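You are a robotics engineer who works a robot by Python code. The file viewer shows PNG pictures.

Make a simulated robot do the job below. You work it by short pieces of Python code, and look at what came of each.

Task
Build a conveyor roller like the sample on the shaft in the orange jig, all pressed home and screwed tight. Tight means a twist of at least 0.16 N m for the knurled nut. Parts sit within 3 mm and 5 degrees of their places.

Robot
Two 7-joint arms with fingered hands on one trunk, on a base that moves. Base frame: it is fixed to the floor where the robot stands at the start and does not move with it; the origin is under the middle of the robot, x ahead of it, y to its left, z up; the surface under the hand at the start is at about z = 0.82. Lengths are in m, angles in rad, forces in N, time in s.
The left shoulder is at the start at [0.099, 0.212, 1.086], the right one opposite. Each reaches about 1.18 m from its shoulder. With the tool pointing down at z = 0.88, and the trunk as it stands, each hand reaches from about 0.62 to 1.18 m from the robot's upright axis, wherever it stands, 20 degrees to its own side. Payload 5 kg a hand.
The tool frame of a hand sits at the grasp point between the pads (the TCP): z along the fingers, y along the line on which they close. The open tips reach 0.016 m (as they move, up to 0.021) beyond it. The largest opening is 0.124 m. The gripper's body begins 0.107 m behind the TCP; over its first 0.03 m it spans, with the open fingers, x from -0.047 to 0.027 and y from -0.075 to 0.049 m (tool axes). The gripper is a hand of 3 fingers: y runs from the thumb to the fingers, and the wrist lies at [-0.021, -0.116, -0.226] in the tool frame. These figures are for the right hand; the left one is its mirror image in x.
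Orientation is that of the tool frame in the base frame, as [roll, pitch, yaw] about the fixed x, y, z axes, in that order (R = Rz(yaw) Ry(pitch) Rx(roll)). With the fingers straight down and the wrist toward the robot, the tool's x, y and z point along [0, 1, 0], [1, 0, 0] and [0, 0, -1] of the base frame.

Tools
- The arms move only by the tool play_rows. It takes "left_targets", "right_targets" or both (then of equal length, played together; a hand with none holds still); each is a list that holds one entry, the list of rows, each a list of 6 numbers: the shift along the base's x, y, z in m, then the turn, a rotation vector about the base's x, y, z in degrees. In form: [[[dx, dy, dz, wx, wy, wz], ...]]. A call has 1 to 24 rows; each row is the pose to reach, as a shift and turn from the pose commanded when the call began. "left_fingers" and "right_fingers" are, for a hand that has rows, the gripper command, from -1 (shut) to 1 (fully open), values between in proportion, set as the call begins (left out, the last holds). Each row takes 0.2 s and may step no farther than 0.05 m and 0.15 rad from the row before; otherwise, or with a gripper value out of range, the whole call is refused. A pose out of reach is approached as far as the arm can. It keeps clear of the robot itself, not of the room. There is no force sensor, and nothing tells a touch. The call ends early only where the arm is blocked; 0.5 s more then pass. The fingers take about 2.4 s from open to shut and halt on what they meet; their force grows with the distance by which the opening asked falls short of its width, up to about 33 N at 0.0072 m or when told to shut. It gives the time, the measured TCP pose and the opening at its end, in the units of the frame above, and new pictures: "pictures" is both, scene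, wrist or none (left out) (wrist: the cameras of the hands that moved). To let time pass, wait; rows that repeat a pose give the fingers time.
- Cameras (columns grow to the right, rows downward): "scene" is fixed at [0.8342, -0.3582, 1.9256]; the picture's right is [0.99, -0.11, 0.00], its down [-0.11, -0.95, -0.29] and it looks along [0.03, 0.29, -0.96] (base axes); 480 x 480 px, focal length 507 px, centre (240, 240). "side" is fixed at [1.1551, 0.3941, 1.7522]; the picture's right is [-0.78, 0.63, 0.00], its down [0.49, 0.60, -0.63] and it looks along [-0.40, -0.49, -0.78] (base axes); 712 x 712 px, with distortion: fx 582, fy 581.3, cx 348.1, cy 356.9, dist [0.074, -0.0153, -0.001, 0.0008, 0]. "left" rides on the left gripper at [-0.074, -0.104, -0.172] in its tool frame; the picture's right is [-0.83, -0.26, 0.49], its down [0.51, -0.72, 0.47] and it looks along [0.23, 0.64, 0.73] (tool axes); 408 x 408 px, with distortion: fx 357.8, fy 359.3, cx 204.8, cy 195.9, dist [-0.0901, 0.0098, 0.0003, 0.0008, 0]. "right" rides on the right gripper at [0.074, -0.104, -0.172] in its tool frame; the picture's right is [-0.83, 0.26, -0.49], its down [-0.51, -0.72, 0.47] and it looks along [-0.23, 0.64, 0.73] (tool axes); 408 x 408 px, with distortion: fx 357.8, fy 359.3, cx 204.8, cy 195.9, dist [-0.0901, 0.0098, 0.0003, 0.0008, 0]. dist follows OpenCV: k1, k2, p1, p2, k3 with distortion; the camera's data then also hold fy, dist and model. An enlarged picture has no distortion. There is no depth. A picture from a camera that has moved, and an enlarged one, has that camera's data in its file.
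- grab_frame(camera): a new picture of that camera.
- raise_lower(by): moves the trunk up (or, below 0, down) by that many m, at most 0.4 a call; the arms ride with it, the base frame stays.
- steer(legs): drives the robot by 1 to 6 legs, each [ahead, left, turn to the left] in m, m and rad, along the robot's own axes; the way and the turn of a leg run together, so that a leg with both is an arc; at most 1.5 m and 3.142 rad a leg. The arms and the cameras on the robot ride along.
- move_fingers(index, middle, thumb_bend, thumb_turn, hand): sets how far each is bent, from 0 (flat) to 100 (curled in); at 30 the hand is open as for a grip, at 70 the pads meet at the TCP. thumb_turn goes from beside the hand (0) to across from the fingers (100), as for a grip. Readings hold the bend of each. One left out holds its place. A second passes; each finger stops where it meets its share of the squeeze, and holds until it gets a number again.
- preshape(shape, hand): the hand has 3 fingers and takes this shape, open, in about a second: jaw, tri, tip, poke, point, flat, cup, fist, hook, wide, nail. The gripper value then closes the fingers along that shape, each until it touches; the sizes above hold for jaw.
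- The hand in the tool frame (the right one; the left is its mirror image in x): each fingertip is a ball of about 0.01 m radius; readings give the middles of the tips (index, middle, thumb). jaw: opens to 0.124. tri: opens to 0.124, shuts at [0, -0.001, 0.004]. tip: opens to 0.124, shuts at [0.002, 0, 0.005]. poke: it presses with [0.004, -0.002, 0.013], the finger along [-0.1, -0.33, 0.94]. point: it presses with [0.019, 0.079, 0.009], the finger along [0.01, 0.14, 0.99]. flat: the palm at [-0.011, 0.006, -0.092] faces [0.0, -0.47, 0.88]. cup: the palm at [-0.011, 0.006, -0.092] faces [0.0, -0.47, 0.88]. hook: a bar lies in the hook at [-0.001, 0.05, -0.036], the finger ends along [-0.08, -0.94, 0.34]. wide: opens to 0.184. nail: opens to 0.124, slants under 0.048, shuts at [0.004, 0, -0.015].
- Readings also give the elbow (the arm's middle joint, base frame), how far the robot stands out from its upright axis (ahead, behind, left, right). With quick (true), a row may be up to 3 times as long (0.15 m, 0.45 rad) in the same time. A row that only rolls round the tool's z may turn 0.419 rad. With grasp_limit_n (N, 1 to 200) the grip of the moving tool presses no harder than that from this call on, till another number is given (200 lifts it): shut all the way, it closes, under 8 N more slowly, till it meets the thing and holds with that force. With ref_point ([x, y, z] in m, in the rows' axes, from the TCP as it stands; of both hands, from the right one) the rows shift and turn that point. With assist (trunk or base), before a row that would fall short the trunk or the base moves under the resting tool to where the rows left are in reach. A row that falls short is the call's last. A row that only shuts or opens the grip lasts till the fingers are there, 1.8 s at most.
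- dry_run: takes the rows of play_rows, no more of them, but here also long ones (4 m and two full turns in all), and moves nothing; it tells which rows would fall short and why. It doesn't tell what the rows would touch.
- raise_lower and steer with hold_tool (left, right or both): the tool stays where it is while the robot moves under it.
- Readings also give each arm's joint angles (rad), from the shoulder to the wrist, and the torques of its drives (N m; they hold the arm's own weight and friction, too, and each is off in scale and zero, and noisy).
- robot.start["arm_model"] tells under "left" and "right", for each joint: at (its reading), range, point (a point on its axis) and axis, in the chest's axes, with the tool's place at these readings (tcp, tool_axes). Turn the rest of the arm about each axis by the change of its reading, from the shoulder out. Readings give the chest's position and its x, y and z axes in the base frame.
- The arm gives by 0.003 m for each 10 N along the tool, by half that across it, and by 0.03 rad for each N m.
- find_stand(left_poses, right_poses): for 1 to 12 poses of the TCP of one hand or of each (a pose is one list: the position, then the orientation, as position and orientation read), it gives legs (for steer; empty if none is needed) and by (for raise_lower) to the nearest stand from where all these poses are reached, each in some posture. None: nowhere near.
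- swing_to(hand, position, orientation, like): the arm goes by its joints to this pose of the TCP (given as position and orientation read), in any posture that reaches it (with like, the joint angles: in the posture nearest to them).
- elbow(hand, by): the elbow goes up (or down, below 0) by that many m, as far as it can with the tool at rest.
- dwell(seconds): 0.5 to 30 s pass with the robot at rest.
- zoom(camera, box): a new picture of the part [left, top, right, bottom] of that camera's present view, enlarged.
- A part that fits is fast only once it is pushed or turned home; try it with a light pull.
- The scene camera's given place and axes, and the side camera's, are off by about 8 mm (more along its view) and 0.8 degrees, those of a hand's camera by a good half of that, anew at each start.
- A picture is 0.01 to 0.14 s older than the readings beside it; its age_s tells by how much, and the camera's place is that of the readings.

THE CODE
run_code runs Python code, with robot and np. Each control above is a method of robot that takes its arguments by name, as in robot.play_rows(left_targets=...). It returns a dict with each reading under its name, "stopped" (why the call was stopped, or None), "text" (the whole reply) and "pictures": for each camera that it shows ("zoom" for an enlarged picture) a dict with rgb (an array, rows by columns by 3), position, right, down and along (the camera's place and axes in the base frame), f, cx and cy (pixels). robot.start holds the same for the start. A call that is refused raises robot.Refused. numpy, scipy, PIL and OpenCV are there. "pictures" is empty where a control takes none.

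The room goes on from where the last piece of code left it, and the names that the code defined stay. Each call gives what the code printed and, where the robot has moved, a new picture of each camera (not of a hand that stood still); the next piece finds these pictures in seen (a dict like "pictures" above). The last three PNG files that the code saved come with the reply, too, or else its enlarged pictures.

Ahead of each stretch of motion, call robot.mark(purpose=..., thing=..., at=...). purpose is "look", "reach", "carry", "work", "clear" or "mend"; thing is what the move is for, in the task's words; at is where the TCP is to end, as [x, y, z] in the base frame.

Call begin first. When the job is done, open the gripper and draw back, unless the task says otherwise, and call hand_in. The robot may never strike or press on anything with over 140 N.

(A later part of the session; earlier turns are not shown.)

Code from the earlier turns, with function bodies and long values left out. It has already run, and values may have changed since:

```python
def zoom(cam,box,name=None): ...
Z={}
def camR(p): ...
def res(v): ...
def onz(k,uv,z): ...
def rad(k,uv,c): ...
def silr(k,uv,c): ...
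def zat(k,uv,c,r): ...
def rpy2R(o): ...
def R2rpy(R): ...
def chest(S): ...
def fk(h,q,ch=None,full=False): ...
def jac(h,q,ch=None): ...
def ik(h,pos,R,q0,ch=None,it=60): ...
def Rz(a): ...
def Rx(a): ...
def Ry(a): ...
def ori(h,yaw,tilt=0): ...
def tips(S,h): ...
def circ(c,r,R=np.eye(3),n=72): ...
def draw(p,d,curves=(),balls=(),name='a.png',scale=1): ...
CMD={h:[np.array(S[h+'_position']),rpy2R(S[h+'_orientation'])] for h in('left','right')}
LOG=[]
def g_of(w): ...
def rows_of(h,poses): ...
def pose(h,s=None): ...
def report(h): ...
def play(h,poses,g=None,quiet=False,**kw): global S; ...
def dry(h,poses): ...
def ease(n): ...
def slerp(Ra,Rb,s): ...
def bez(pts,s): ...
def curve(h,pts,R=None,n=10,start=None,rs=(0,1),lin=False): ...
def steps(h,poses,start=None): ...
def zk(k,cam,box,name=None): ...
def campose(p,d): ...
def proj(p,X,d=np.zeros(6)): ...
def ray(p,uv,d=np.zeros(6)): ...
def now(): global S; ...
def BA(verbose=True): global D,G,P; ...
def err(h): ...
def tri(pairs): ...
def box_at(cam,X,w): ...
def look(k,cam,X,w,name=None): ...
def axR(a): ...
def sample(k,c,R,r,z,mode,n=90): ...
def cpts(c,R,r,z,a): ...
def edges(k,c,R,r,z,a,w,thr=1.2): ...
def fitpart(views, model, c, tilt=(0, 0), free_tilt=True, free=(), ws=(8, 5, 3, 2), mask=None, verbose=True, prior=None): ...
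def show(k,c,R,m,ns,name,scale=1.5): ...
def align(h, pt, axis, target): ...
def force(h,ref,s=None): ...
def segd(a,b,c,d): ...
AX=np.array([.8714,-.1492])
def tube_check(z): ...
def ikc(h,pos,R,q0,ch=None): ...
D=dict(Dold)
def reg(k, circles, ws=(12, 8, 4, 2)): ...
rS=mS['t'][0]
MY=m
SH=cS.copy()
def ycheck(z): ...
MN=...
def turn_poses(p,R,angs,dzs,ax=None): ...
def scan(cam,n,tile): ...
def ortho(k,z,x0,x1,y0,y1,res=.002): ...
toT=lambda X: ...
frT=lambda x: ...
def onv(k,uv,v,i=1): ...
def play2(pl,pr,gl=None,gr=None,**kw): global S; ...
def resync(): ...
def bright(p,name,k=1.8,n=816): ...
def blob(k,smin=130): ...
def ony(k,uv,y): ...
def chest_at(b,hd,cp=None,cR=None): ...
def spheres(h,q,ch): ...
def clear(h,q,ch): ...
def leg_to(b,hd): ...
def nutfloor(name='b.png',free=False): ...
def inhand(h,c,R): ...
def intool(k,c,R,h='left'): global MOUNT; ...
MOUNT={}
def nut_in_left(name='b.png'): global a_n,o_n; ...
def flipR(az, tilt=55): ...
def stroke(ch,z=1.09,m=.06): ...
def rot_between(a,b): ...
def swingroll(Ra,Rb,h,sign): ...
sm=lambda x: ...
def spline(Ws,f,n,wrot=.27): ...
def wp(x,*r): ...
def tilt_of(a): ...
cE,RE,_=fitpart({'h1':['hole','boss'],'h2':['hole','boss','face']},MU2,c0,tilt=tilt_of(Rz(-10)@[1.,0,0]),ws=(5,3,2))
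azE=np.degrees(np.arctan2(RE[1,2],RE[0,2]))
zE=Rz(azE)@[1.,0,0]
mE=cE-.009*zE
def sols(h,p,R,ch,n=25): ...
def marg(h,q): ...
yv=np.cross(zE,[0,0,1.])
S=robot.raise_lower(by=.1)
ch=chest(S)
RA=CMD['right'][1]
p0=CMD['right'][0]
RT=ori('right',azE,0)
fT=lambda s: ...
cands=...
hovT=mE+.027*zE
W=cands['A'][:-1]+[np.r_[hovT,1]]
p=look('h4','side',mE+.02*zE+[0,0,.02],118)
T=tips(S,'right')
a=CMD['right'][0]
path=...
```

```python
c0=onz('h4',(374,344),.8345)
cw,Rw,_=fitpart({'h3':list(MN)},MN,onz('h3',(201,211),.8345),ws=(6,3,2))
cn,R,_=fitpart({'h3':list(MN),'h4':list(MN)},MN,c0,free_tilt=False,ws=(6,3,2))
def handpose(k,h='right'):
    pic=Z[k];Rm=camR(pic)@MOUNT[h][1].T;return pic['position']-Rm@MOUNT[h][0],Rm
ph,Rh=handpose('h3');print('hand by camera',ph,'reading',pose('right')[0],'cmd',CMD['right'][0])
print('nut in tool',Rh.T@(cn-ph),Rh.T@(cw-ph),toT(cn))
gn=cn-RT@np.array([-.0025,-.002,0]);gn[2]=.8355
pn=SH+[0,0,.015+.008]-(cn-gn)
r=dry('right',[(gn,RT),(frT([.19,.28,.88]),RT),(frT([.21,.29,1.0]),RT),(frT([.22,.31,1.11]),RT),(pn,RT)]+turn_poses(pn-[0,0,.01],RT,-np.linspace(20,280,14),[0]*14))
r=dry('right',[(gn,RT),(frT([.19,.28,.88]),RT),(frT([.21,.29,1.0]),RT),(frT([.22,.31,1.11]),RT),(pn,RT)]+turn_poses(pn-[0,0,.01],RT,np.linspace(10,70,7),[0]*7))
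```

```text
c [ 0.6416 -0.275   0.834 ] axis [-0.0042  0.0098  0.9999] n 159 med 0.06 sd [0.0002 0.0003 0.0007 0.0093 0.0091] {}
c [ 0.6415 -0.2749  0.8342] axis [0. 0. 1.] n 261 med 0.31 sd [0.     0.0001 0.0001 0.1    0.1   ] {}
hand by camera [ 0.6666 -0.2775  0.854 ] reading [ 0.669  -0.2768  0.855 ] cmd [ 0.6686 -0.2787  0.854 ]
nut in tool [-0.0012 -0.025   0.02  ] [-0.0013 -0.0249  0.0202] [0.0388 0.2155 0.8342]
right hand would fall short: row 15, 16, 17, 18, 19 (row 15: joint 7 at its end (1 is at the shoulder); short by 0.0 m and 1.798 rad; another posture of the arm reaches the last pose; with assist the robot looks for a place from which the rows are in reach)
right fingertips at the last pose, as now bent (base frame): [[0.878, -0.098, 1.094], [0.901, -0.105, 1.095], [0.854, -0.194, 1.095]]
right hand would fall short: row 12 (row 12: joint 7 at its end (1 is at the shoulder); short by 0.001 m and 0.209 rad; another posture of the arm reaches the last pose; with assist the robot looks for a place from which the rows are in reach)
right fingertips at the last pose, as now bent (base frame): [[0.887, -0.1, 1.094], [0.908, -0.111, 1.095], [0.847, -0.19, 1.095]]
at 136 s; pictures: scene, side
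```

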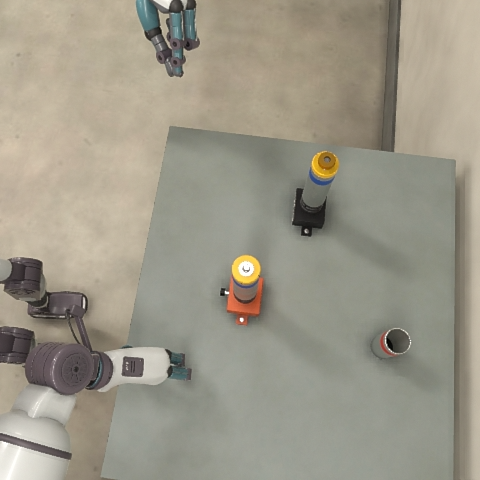

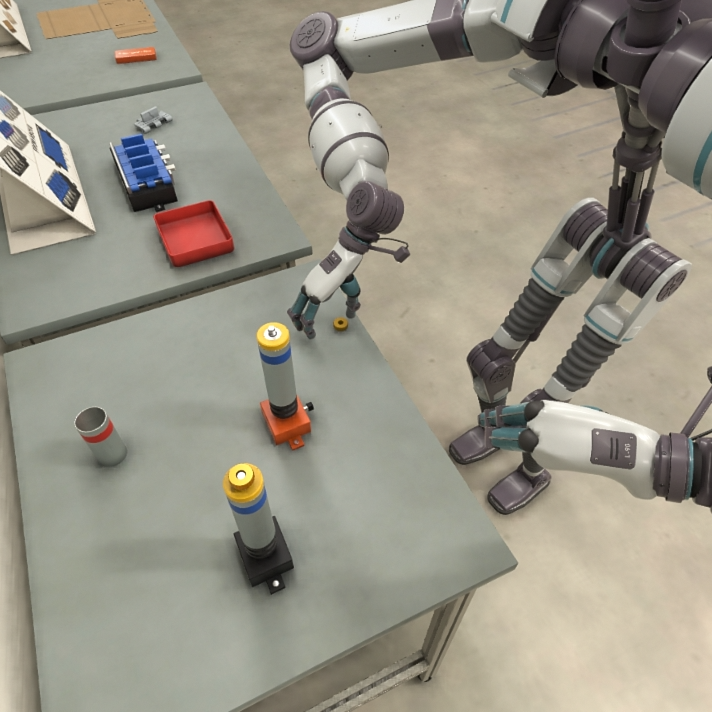

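```python
want=np.array([-.0025,-.002,.0015])
a=CMD['right'][0];t=a+Rh@(Rh.T@(cn-ph)-want)
robot.mark(purpose='reach',thing='knurled nut',at=t.tolist())
play('right',curve('right',[np.r_[t[:2],a[2]],t],RT,6)+[(t,RT)],g=g_of(.046))
print(S['right_fingertips'])
def nut_in_right(o,side=True,name='a.png',free=True):
    pic=zk('h3','right',[160,225,260,325]);ph,Rh=handpose('h3');c=ph+Rh@o
    views={'h3':list(MN)}
    cw,Rw,_=fitpart(views,MN,c,ws=(20,12,6,3,2),verbose=False,free_tilt=False)
    cw,Rw,_=fitpart(views,MN,cw,ws=(5,3,2),verbose=False)
    o=Rh.T@(cw-ph);print('t',S['time'],'wrist: in tool mm',(o*1e3).round(1),'axis',Rw[:,2].round(3),'w',S['right_gripper_width'])
    draw(pic,D['right'],[circ(cw,.0063,Rw),circ(cw,.015,Rw)],name=name,scale=1.5)
    if side: look('h4','side',cw,100,'b.png')
    return o,cw,Rw
o_r,cw,Rw=nut_in_right(want)
draw(Z['h4'],D['side'],[circ(cw,.015)],balls=tips(S,'right'),name='b.png')
```

```text
t=137.6 right pos [ 0.6457 -0.2732  0.8371] err mm [-0.3  0.7  1.4] rot err deg [-0.08  0.22 -0.13] w 0.0475 stopped None
[[0.0074, 0.0325, 0.0056], [-0.016, 0.0323, 0.0041], [0.0006, -0.0347, 0.003]]
t 137.6 wrist: in tool mm [-1.3 -2.8  1. ] axis [0.004 0.001 1.   ] w 0.0475
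at 138 s; pictures: scene, right, side, a.png, b.png
```

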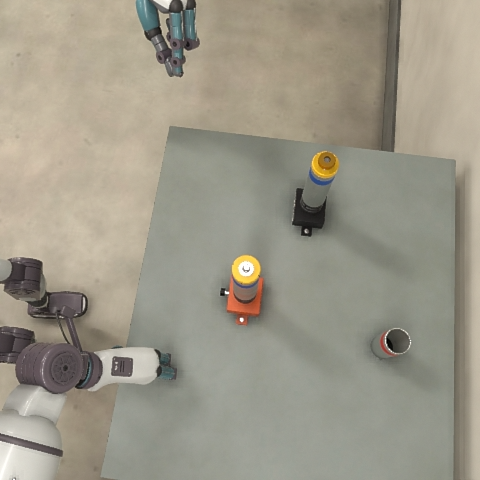

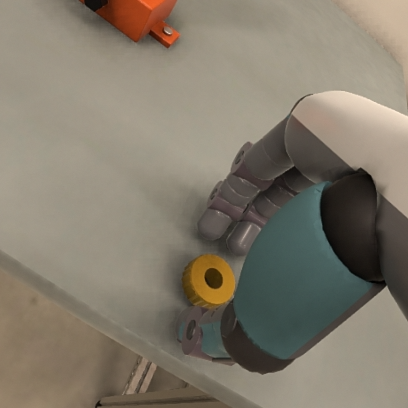

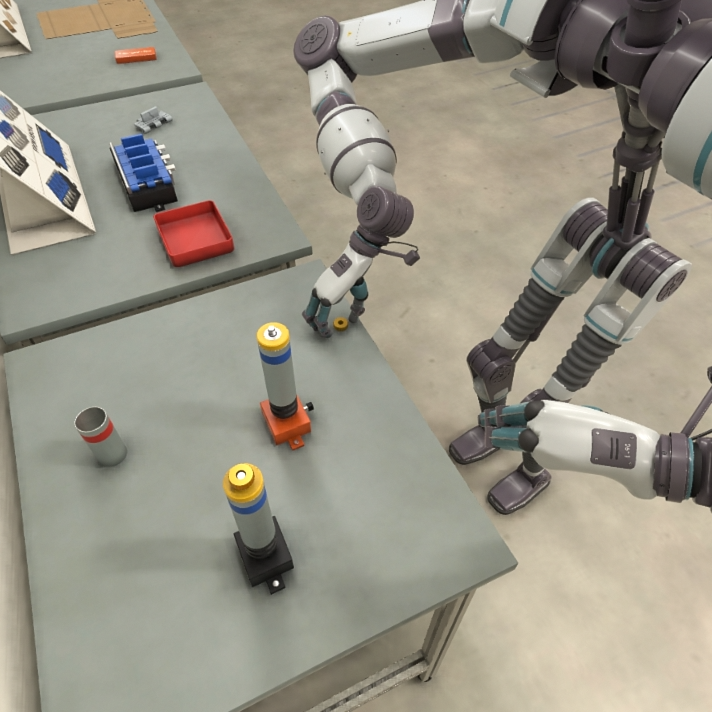

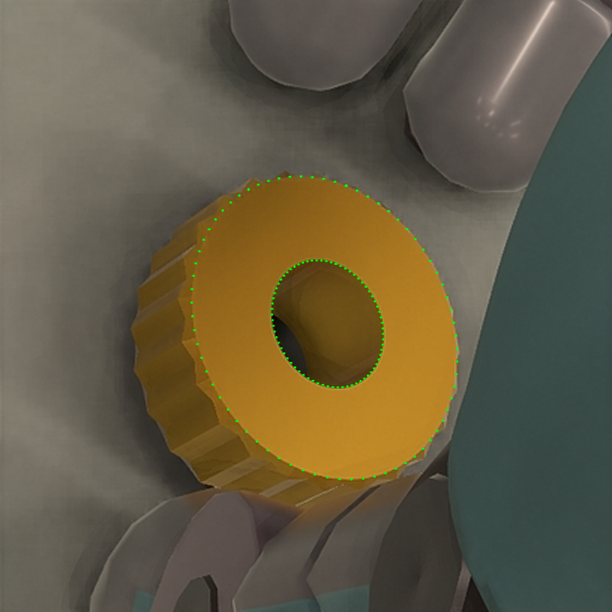

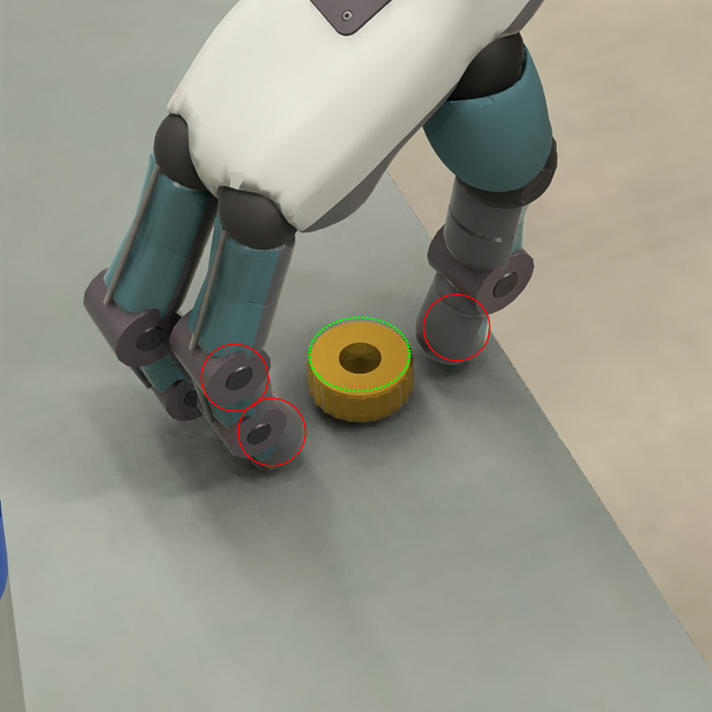

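```python
t=CMD['right'][0]+RT@np.array([.0009,-.0006,.0003])
play('right',[(t,RT)]*10,g=-1,grasp_limit_n=5)
print(S['right_fingertips'],S['right_bend'])
o_r,cw,Rw=nut_in_right(want)
```

```text
t=139.8 right pos [ 0.6451 -0.2724  0.8366] err mm [-0.4  0.5  1.2] rot err deg [ 0.03  0.2  -0.13] w 0.0213 stopped None
[[0.0081, 0.0186, 0.0046], [-0.0164, 0.0195, 0.0051], [0.0004, -0.0254, 0.004]] [64.0, 64.0, 61.0, 100.0]
t 139.8 wrist: in tool mm [-2.8 -0.9  0.9] axis [ 0.002 -0.003  1.   ] w 0.0213
at 140 s; pictures: scene, right, side, a.png, b.png
```

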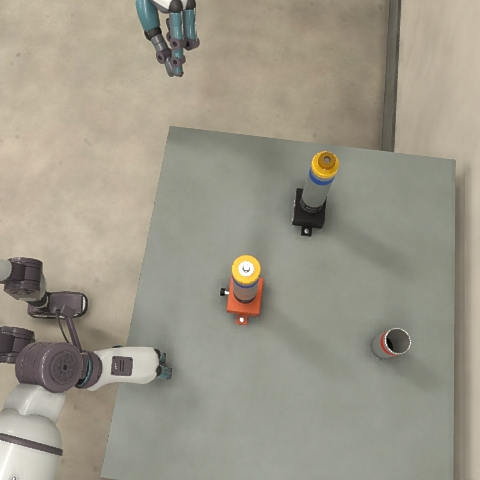

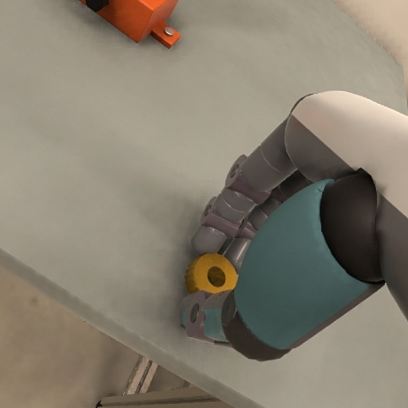

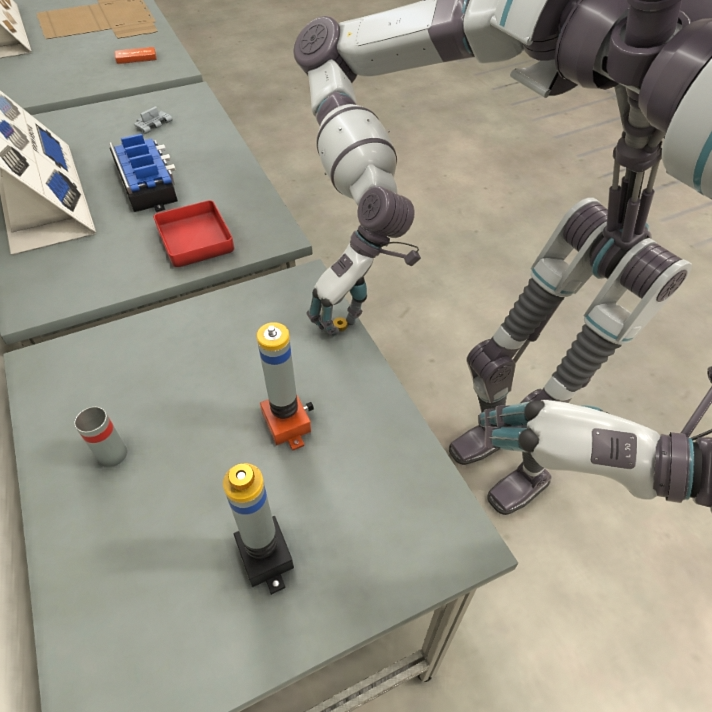

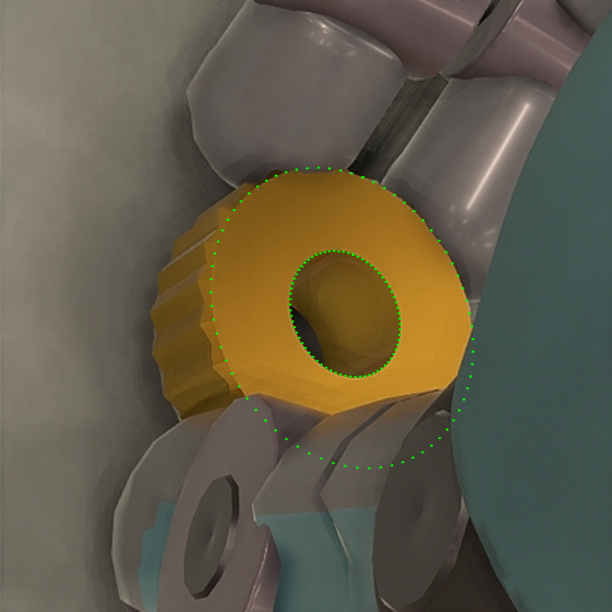

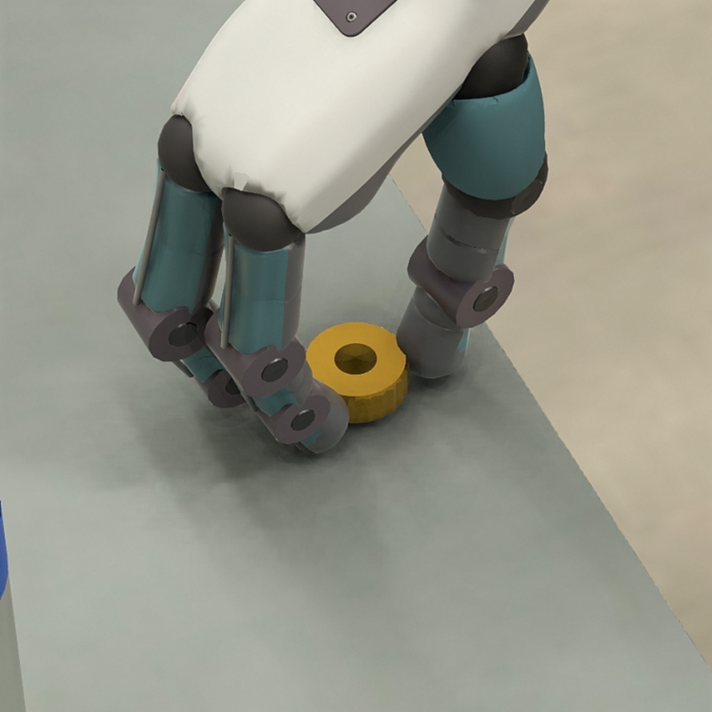

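```python
robot.mark(purpose='carry',thing='knurled nut',at=(SH+[0,0,.015]).tolist())
a=CMD['right'][0];b=frT([.17,.285,a[2]+.014])
path=[(a,RT),(a+[0,0,.003],RT),(a+[0,0,.007],RT)]+curve('right',[a+[.01,0,.013],b],RT,15,start=(a+[0,0,.007],RT));steps('right',path)
play('right',path);print(S['right_fingertips'],S['right_bend'])
o_r,cw,Rw=nut_in_right(o_r,side=False)
```

```text
max step 0.0135 0.0
t=143.8 right pos [ 0.7859 -0.2385  0.8498] err mm [ 0.6 -0.4  0.4] rot err deg [-0.07  0.28 -0.13] w 0.0208 stopped None
[[0.0081, 0.0186, 0.0046], [-0.0164, 0.0195, 0.0051], [0.0004, -0.0254, 0.004]] [64.0, 64.0, 62.0, 100.0]
t 143.8 wrist: in tool mm [-3.  -1.   1.6] axis [-0.005  0.     1.   ] w 0.0208
at 144 s; pictures: scene, right, side, a.png
```

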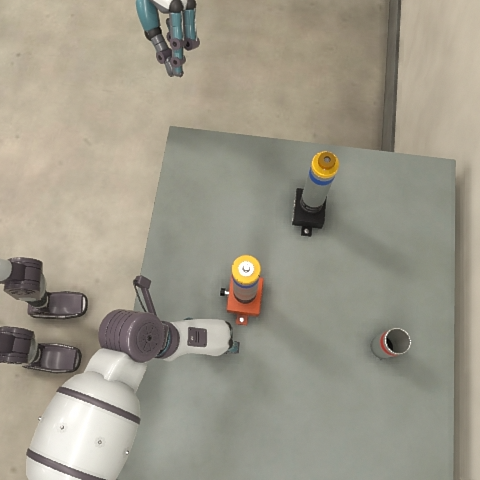

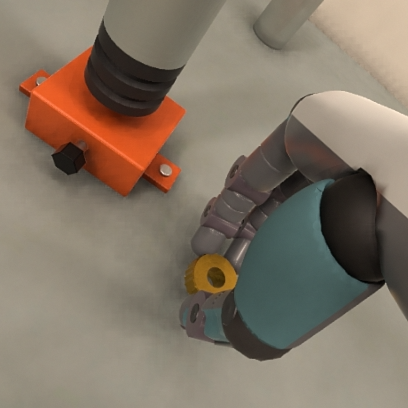

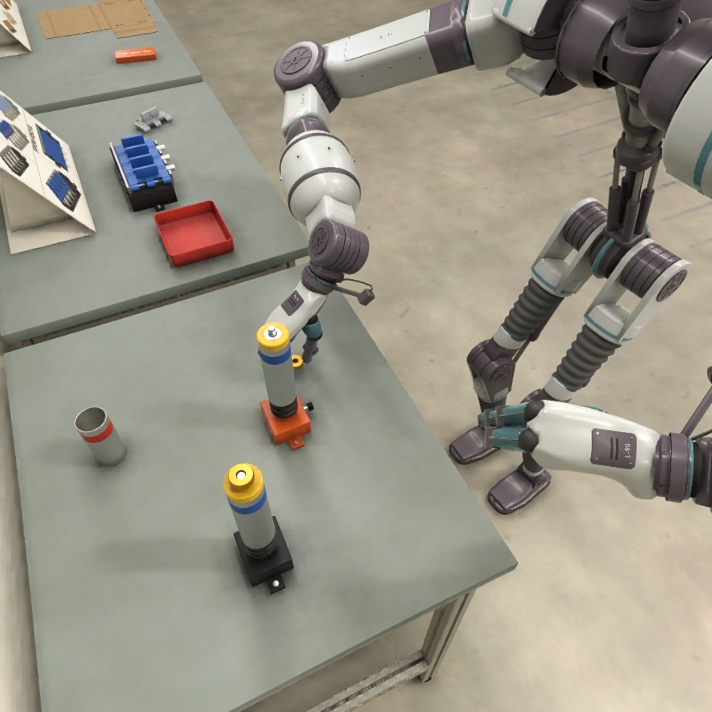

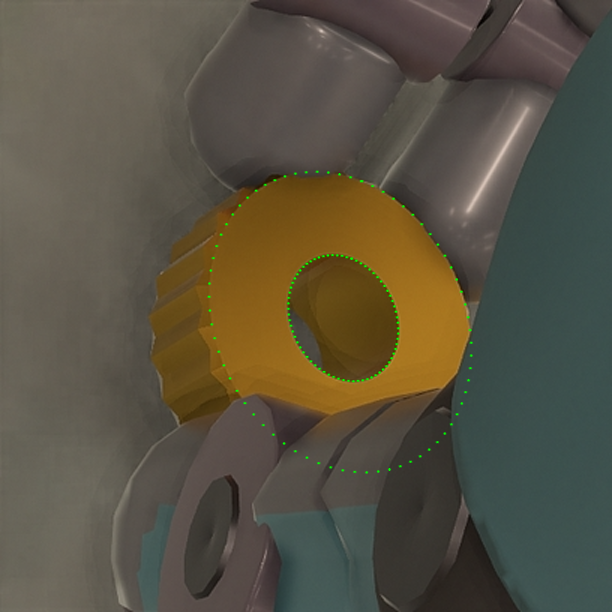

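```python
Rm=pose('right')[1];pn=SH+[0,0,.015+.007]-RT@o_r
p0=CMD['right'][0]
W=[np.r_[p0,0],wp([.195,.295,.95],0),wp([.21,.315,1.06],0),wp([.222,.345,1.105],0),wp([.23,.378,1.113],0),np.r_[pn,0]]
path=spline(W,lambda s:RT,30);steps('right',path)
for q in path[::2]:print(toT(q[0]).round(3),np.linalg.norm(q[0][:2]-AX).round(3))
first=[(p0+(path[7][0]-p0)*s,RT) for s in ease(8)]
play('right',first);print(S['right_fingertips'],S['right_bend'])
o_r,cw,Rw=nut_in_right(o_r,side=False)
```

```text
max step 0.0126 0.0
[0.171 0.285 0.852] 0.123
[0.175 0.287 0.867] 0.12
[0.182 0.289 0.892] 0.114
[0.188 0.292 0.916] 0.11
[0.193 0.294 0.94 ] 0.105
[0.197 0.297 0.965] 0.101
[0.201 0.299 0.99 ] 0.098
[0.203 0.303 1.015] 0.093
[0.207 0.309 1.039] 0.087
[0.211 0.316 1.063] 0.079
[0.216 0.326 1.085] 0.067
[0.221 0.343 1.103] 0.05
[0.227 0.365 1.113] 0.027
[0.231 0.383 1.112] 0.009
[0.233 0.393 1.109] 0.001
t=145.7 right pos [ 0.8071 -0.2354  0.9275] err mm [-0.2 -0.1 -0.6] rot err deg [ 0.04  0.26 -0.13] w 0.0225 stopped None
[[0.009, 0.0179, 0.0045], [-0.0164, 0.0195, 0.0051], [0.001, -0.0254, 0.0032]] [64.0, 64.0, 61.0, 100.0]
t 145.7 wrist: in tool mm [-2.5 -1.1  0.8] axis [ 0.017 -0.01   1.   ] w 0.0225
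at 146 s; pictures: scene, right, side, a.png
```

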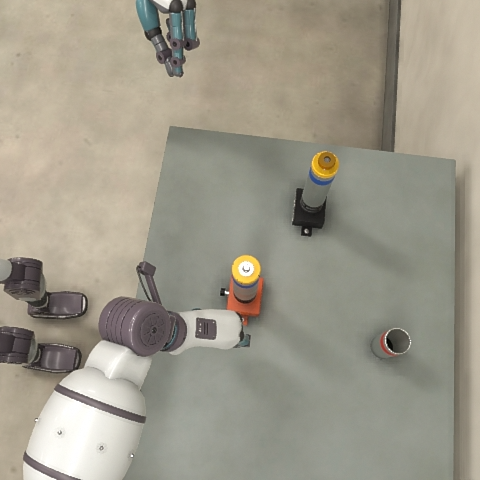

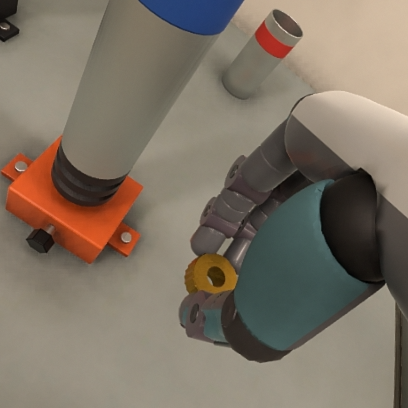

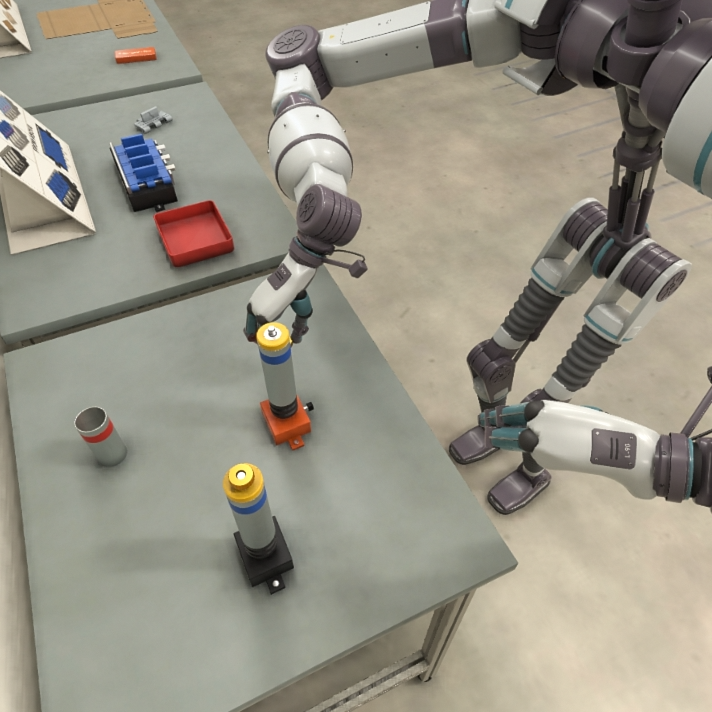

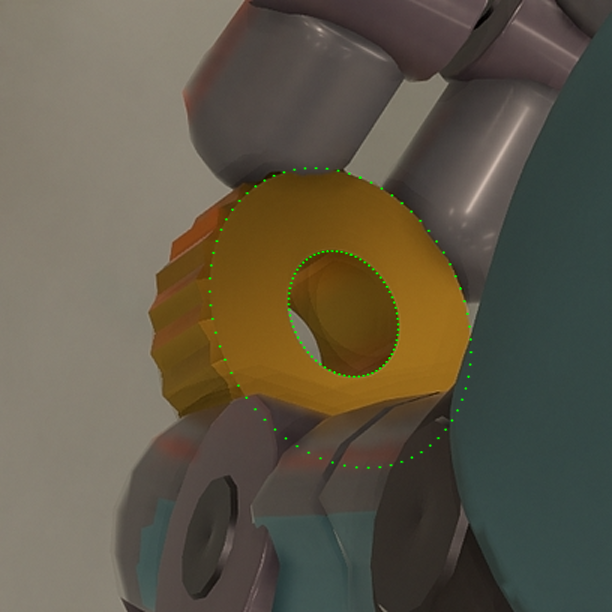

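```python
pn=SH+[0,0,.015+.006]-RT@o_r
p0=CMD['right'][0]
W=[np.r_[p0,0],wp([.2,.299,.99],0),wp([.21,.315,1.06],0),wp([.222,.345,1.103],0),wp([.23,.378,1.111],0),np.r_[pn,0]]
path=spline(W,lambda s:RT,23);steps('right',path)
play('right',path+[path[-1]]);print(S['right_fingertips'],S['right_bend'],S['right_joint angles'])
o_r,cw,Rw=nut_in_right(o_r)
look('l16','left',SH+[0,0,-.002],68,'c.png')
```

```text
max step 0.0128 0.0
t=150.6 right pos [ 0.874  -0.1456  1.1053] err mm [ 1.   1.2 -0.6] rot err deg [-0.07  0.28 -0.13] w 0.0225 stopped None
[[0.009, 0.0179, 0.0045], [-0.0164, 0.0195, 0.0051], [0.001, -0.0254, 0.0032]] [64.0, 64.0, 61.0, 100.0] [1.74, 0.569, -1.377, 1.922, -2.271, 1.562, -1.84]
t 150.6 wrist: in tool mm [-2.6 -0.9  1. ] axis [ 0.02  -0.007  1.   ] w 0.0225
at 151 s; pictures: scene, right, side, a.png, b.png, c.png
```

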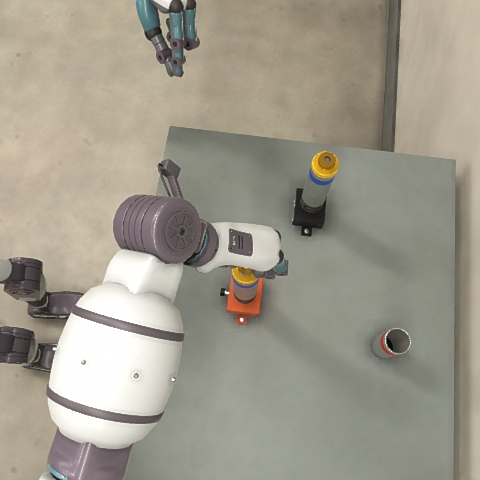

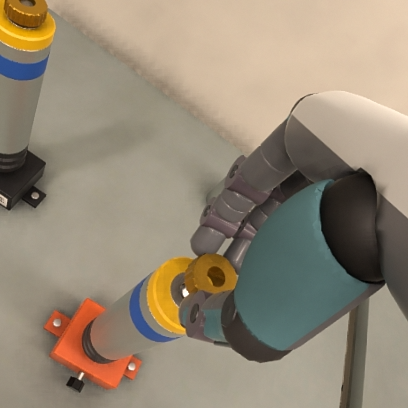

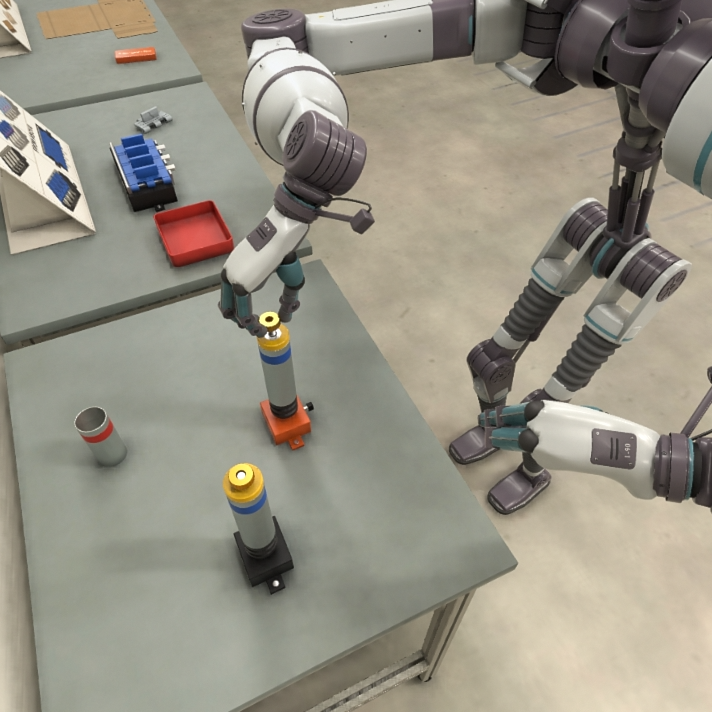

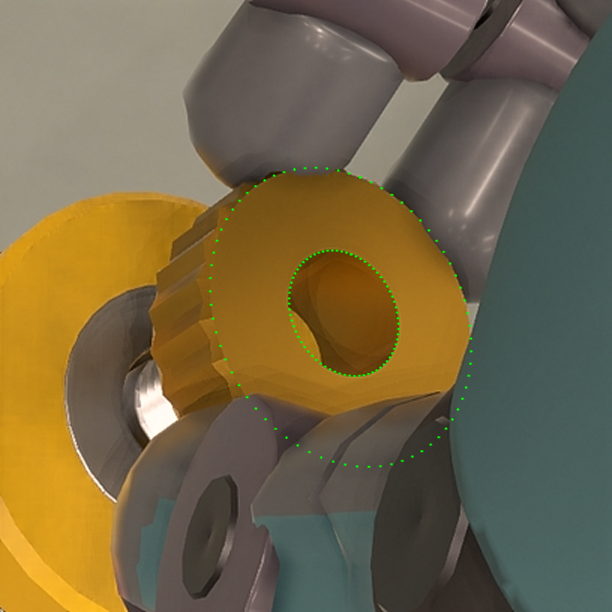

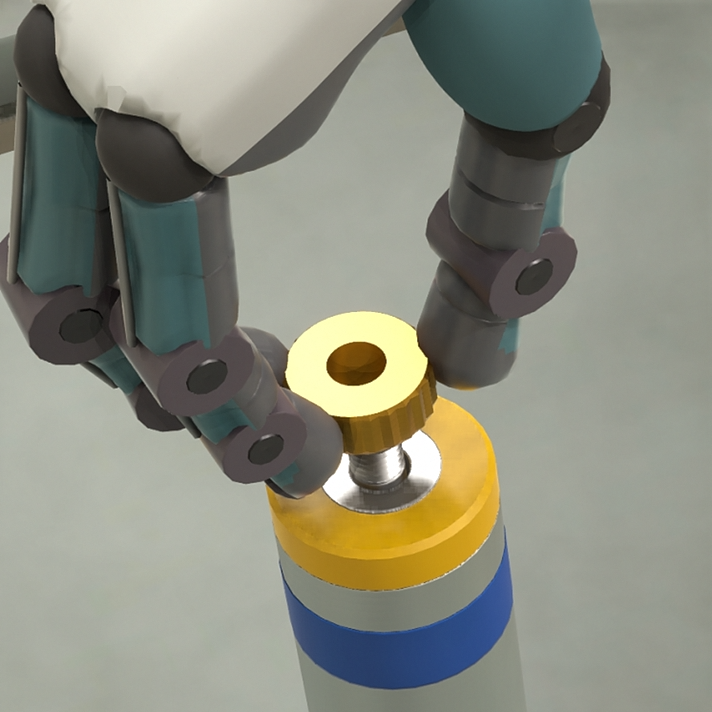

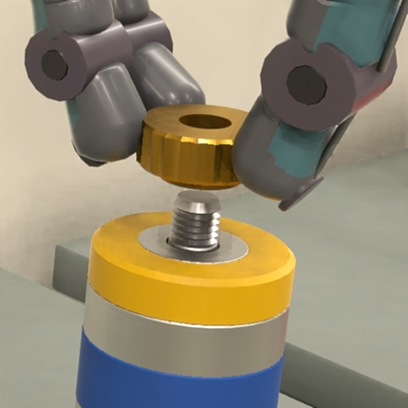

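```python
cY,_,_=fitpart({'h4':['steel','ch','fl']},MY,np.r_[AX,1.0717],free_tilt=False,ws=(5,3,2),prior=lambda y:np.array([(y[2]-1.0717)/.00003]))
u=proj(Z['l16'],SH,D['left'])[0];print(u);Z['l16']['cx']+=199-u[0];Z['l16']['cy']+=196-u[1]
reg('l16',[(SH,rS,'all')],ws=(3,2))
draw(Z['l16'],D['left'],[circ(SH,rS),circ(cY,.0135),circ(cY-[0,0,.012],.025)],name='c.png',scale=2)
c,R,_=fitpart({'h4':list(MN),'l16':list(MN)},MN,cw,ws=(10,6,3,2))
print('wrist',cw,Rw[:,2]);print('boss',c-.015*R[:,2],'shaft',SH)
draw(Z['l16'],D['left'],[circ(SH,rS),circ(cY,.0135),circ(cY-[0,0,.012],.025),circ(c,.0063,R),circ(c,.015,R),circ(c-.015*R[:,2],.01,R)],name='c.png',scale=2)
draw(Z['h3'],D['right'],[circ(cY,.0135),circ(c,.0063,R),circ(c,.015,R)],name='a.png',scale=1.5)
```

```text
c [ 0.8716 -0.1483  1.0717] axis [0. 0. 1.] n 137 med 0.29 sd [0.0001 0.     0.     0.1    0.1   ] {}
[203.0253 198.4669]
reg l16 [-0.8 -0.1]
c [ 0.8725 -0.1498  1.1041] axis [ 0.0234 -0.0024  0.9997] n 322 med 0.17 sd [0.     0.     0.     0.0024 0.0035] {}
wrist [ 0.8719 -0.1503  1.1046] [ 0.02   -0.0071  0.9998]
boss [ 0.8721 -0.1497  1.0891] shaft [ 0.8716 -0.1491  1.0842]
at 151 s; pictures: c.png, a.png
```

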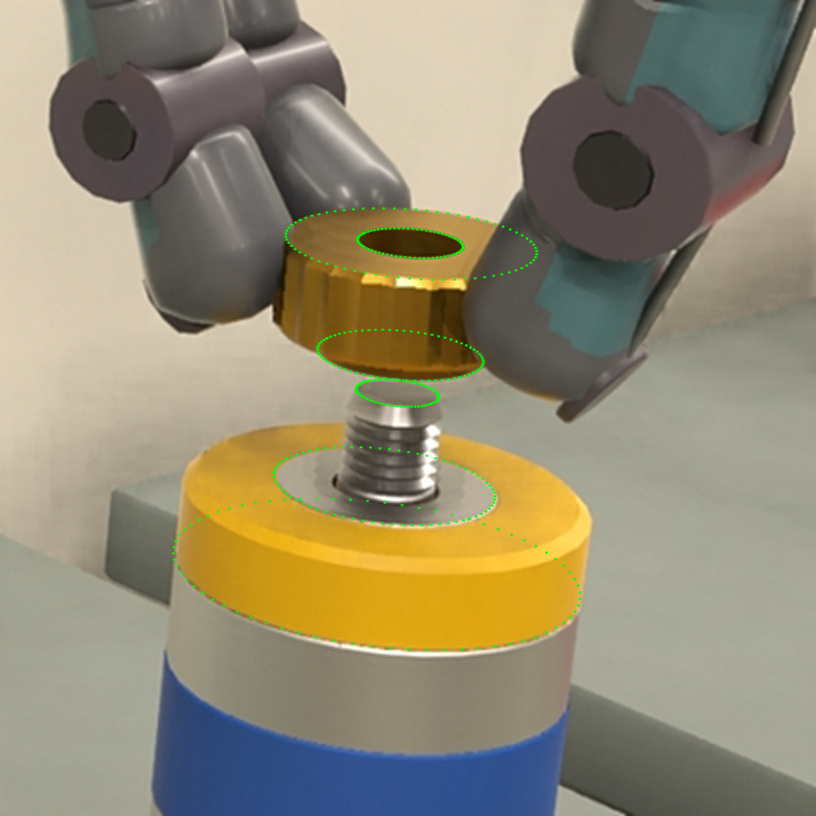

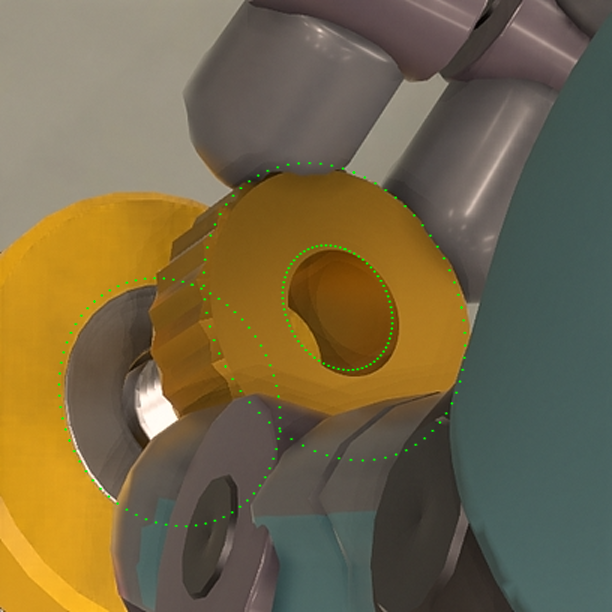

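```python
pn,Rn1=align('right',c-.015*R[:,2],R[:,2],SH+[0,0,.0025]);ref=S
play('right',curve('right',[pn],Rn1,2,lin=True)+[(pn-[0,0,z],Rn1) for z in(.002,.004,.0055,.0055)])
print(force('right',ref),S['right_fingertips'])
def nut_check(z,views=('h4','l16'),pics=True):
    look('h4','side',np.r_[AX,1.09],100,'b.png' if pics else None);look('l16','left',np.r_[AX,1.082],68,'c.png' if pics else None)
    reg('l16',[(cY-[0,0,.012],.025,'front'),(cY-[0,0,.0262],.025,'front'),(cY-[0,0,.0015],.025,'front')],ws=(10,6,3,2))
    c,R,_=fitpart({k:list(MN) for k in views},MN,np.r_[SH[:2],z],ws=(12,8,5,3,2));return c,R
o_r,cw,Rw=nut_in_right(o_r,side=False)
c,R=nut_check(cw[2]);print('boss',c-.015*R[:,2])
```

```text
t=151.9 right pos [ 0.8725 -0.1469  1.0992] err mm [ 0.4 -0.7  1.1] rot err deg [-0.02  0.35 -0.13] w 0.0222 stopped None
[-0.7 -0.7  0.2] [[0.009, 0.0179, 0.0045], [-0.0164, 0.0195, 0.0051], [0.001, -0.0254, 0.0032]]
t 151.9 wrist: in tool mm [-2.7 -0.8  1.2] axis [-0.004 -0.001  1.   ] w 0.0222
reg l16 [-4.  -1.7]
c [ 0.8715 -0.1497  1.0968] axis [ 0.0003 -0.0084  1.    ] n 324 med 0.2 sd [0.     0.     0.     0.0024 0.0035] {}
boss [ 0.8715 -0.1495  1.0818]
at 152 s; pictures: scene, right, side, a.png, b.png, c.png
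```

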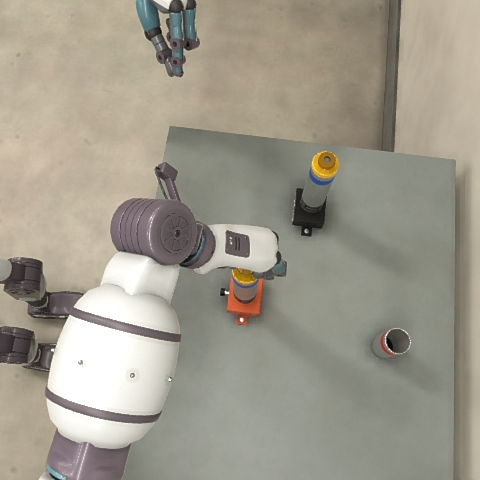

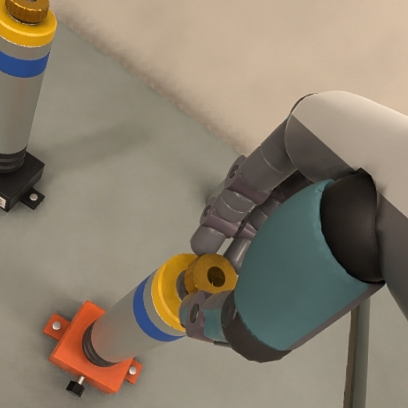

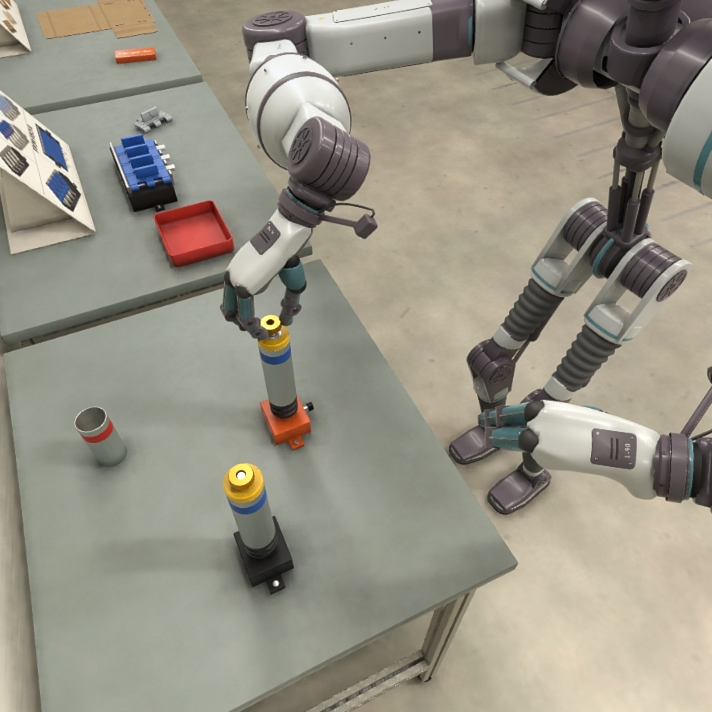

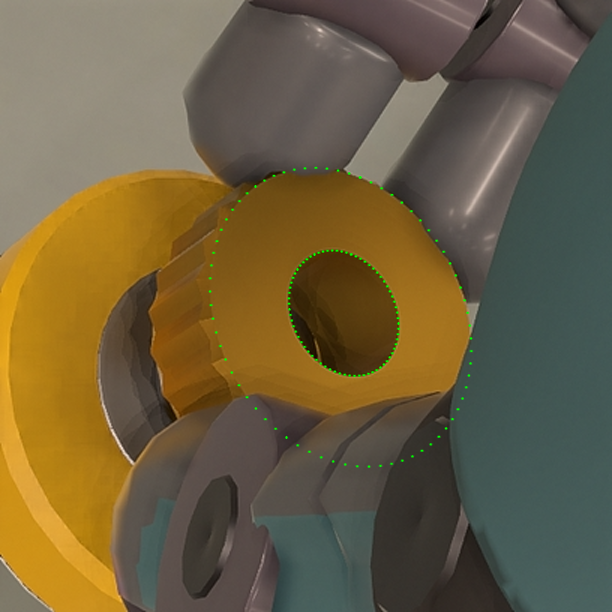

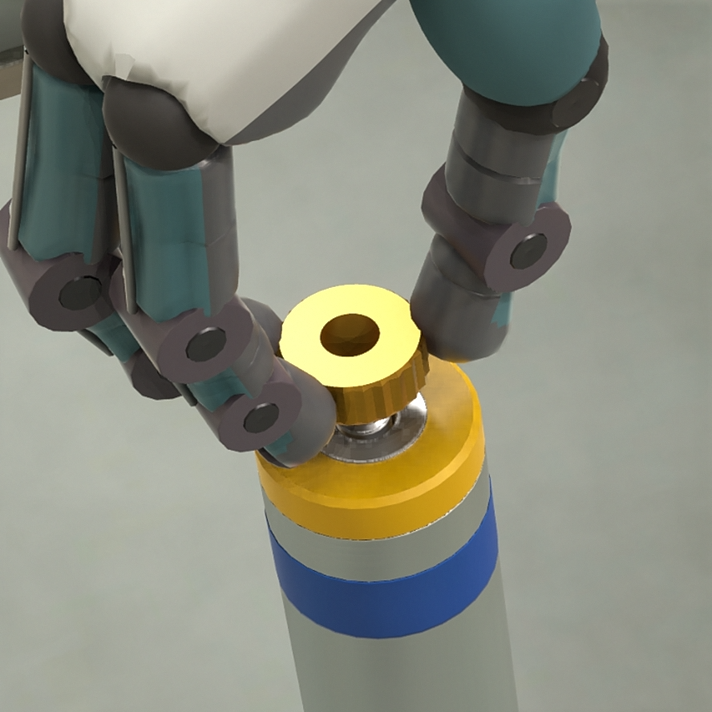

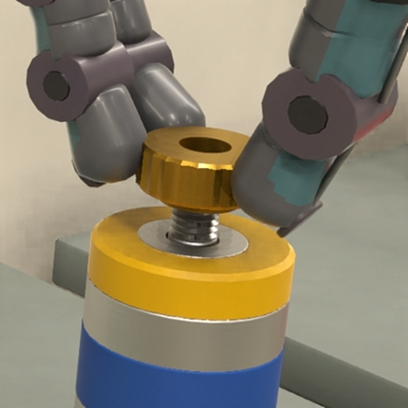

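```python
pn,Rn1=CMD['right'];pn=pn+[0,.0003,0];ref=S
play('right',[(pn-[0,0,z],Rn1) for z in(.0015,.003,.003)])
print(force('right',ref),S['right_fingertips'])
o_r,cw,Rw=nut_in_right(o_r,side=False)
c,R=nut_check(cw[2]);print('boss',c-.015*R[:,2])
p1=CMD['right'][0]
for sg,n in((-1,26),(1,8)):
    r=dry('right',turn_poses(p1,Rn1,sg*np.arange(1,min(n,24)+1)*10.,[0]*24))
print(S['text'][-330:])
```

```text
t=152.6 right pos [ 0.8736 -0.1463  1.0967] err mm [ 1.5 -0.4  1.6] rot err deg [-0.02  0.35 -0.13] w 0.0222 stopped None
[-1.1  0.8 -2.7] [[0.0097, 0.019, 0.0051], [-0.0164, 0.0195, 0.0051], [0.0002, -0.0238, 0.0033]]
t 152.6 wrist: in tool mm [-2.5 -0.4  0.9] axis [ 0.001 -0.002  1.   ] w 0.0222
reg l16 [-3.1 -1.1]
c [ 0.8718 -0.149   1.0943] axis [ 0.003  -0.0015  1.    ] n 319 med 0.21 sd [0.     0.     0.     0.0025 0.0037] {}
boss [ 0.8717 -0.149   1.0793]
right hand would fall short: row 19, 20, 21, 22, 23, 24 (row 19: joint 7 at its end (1 is at the shoulder); short by 0.0 m and 1.955 rad; another posture of the arm reaches the last pose; with assist the robot looks for a place from which the rows are in reach)
right fingertips at the last pose, as now bent (base frame): [[0.854, -0.136, 1.091], [0.877, -0.126, 1.091], [0.877, -0.173, 1.092]]
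right hand would fall short: row 7, 8 (row 7: joint 7 at its end (1 is at the shoulder); short by 0.001 m and 0.209 rad; another posture of the arm reaches the last pose; with assist the robot looks for a place from which the rows are in reach)
right fingertips at the last pose, as now bent (base frame): [[0.866, -0.127, 1.091], [0.89, -0.135, 1.091], [0.86, -0.17, 1.092]]
right joints allow a turn about the tool's z of: [5.236, -0.873]
trunk travel left (down, up): [-0.509, 0.055]
robot x, y, heading: [0.1633, -0.0436, -0.138]
stands out: [0.781, 0.26, 0.692, 0.522]
chest position: [0.1919, -0.0485, 1.3305]
chest axes: [[0.9418, -0.1299, -0.31], [0.1367, 0.9906, 0.0001], [0.307, -0.0425, 0.9507]]
at 153 s; pictures: scene, side, a.png, b.png, c.png
```

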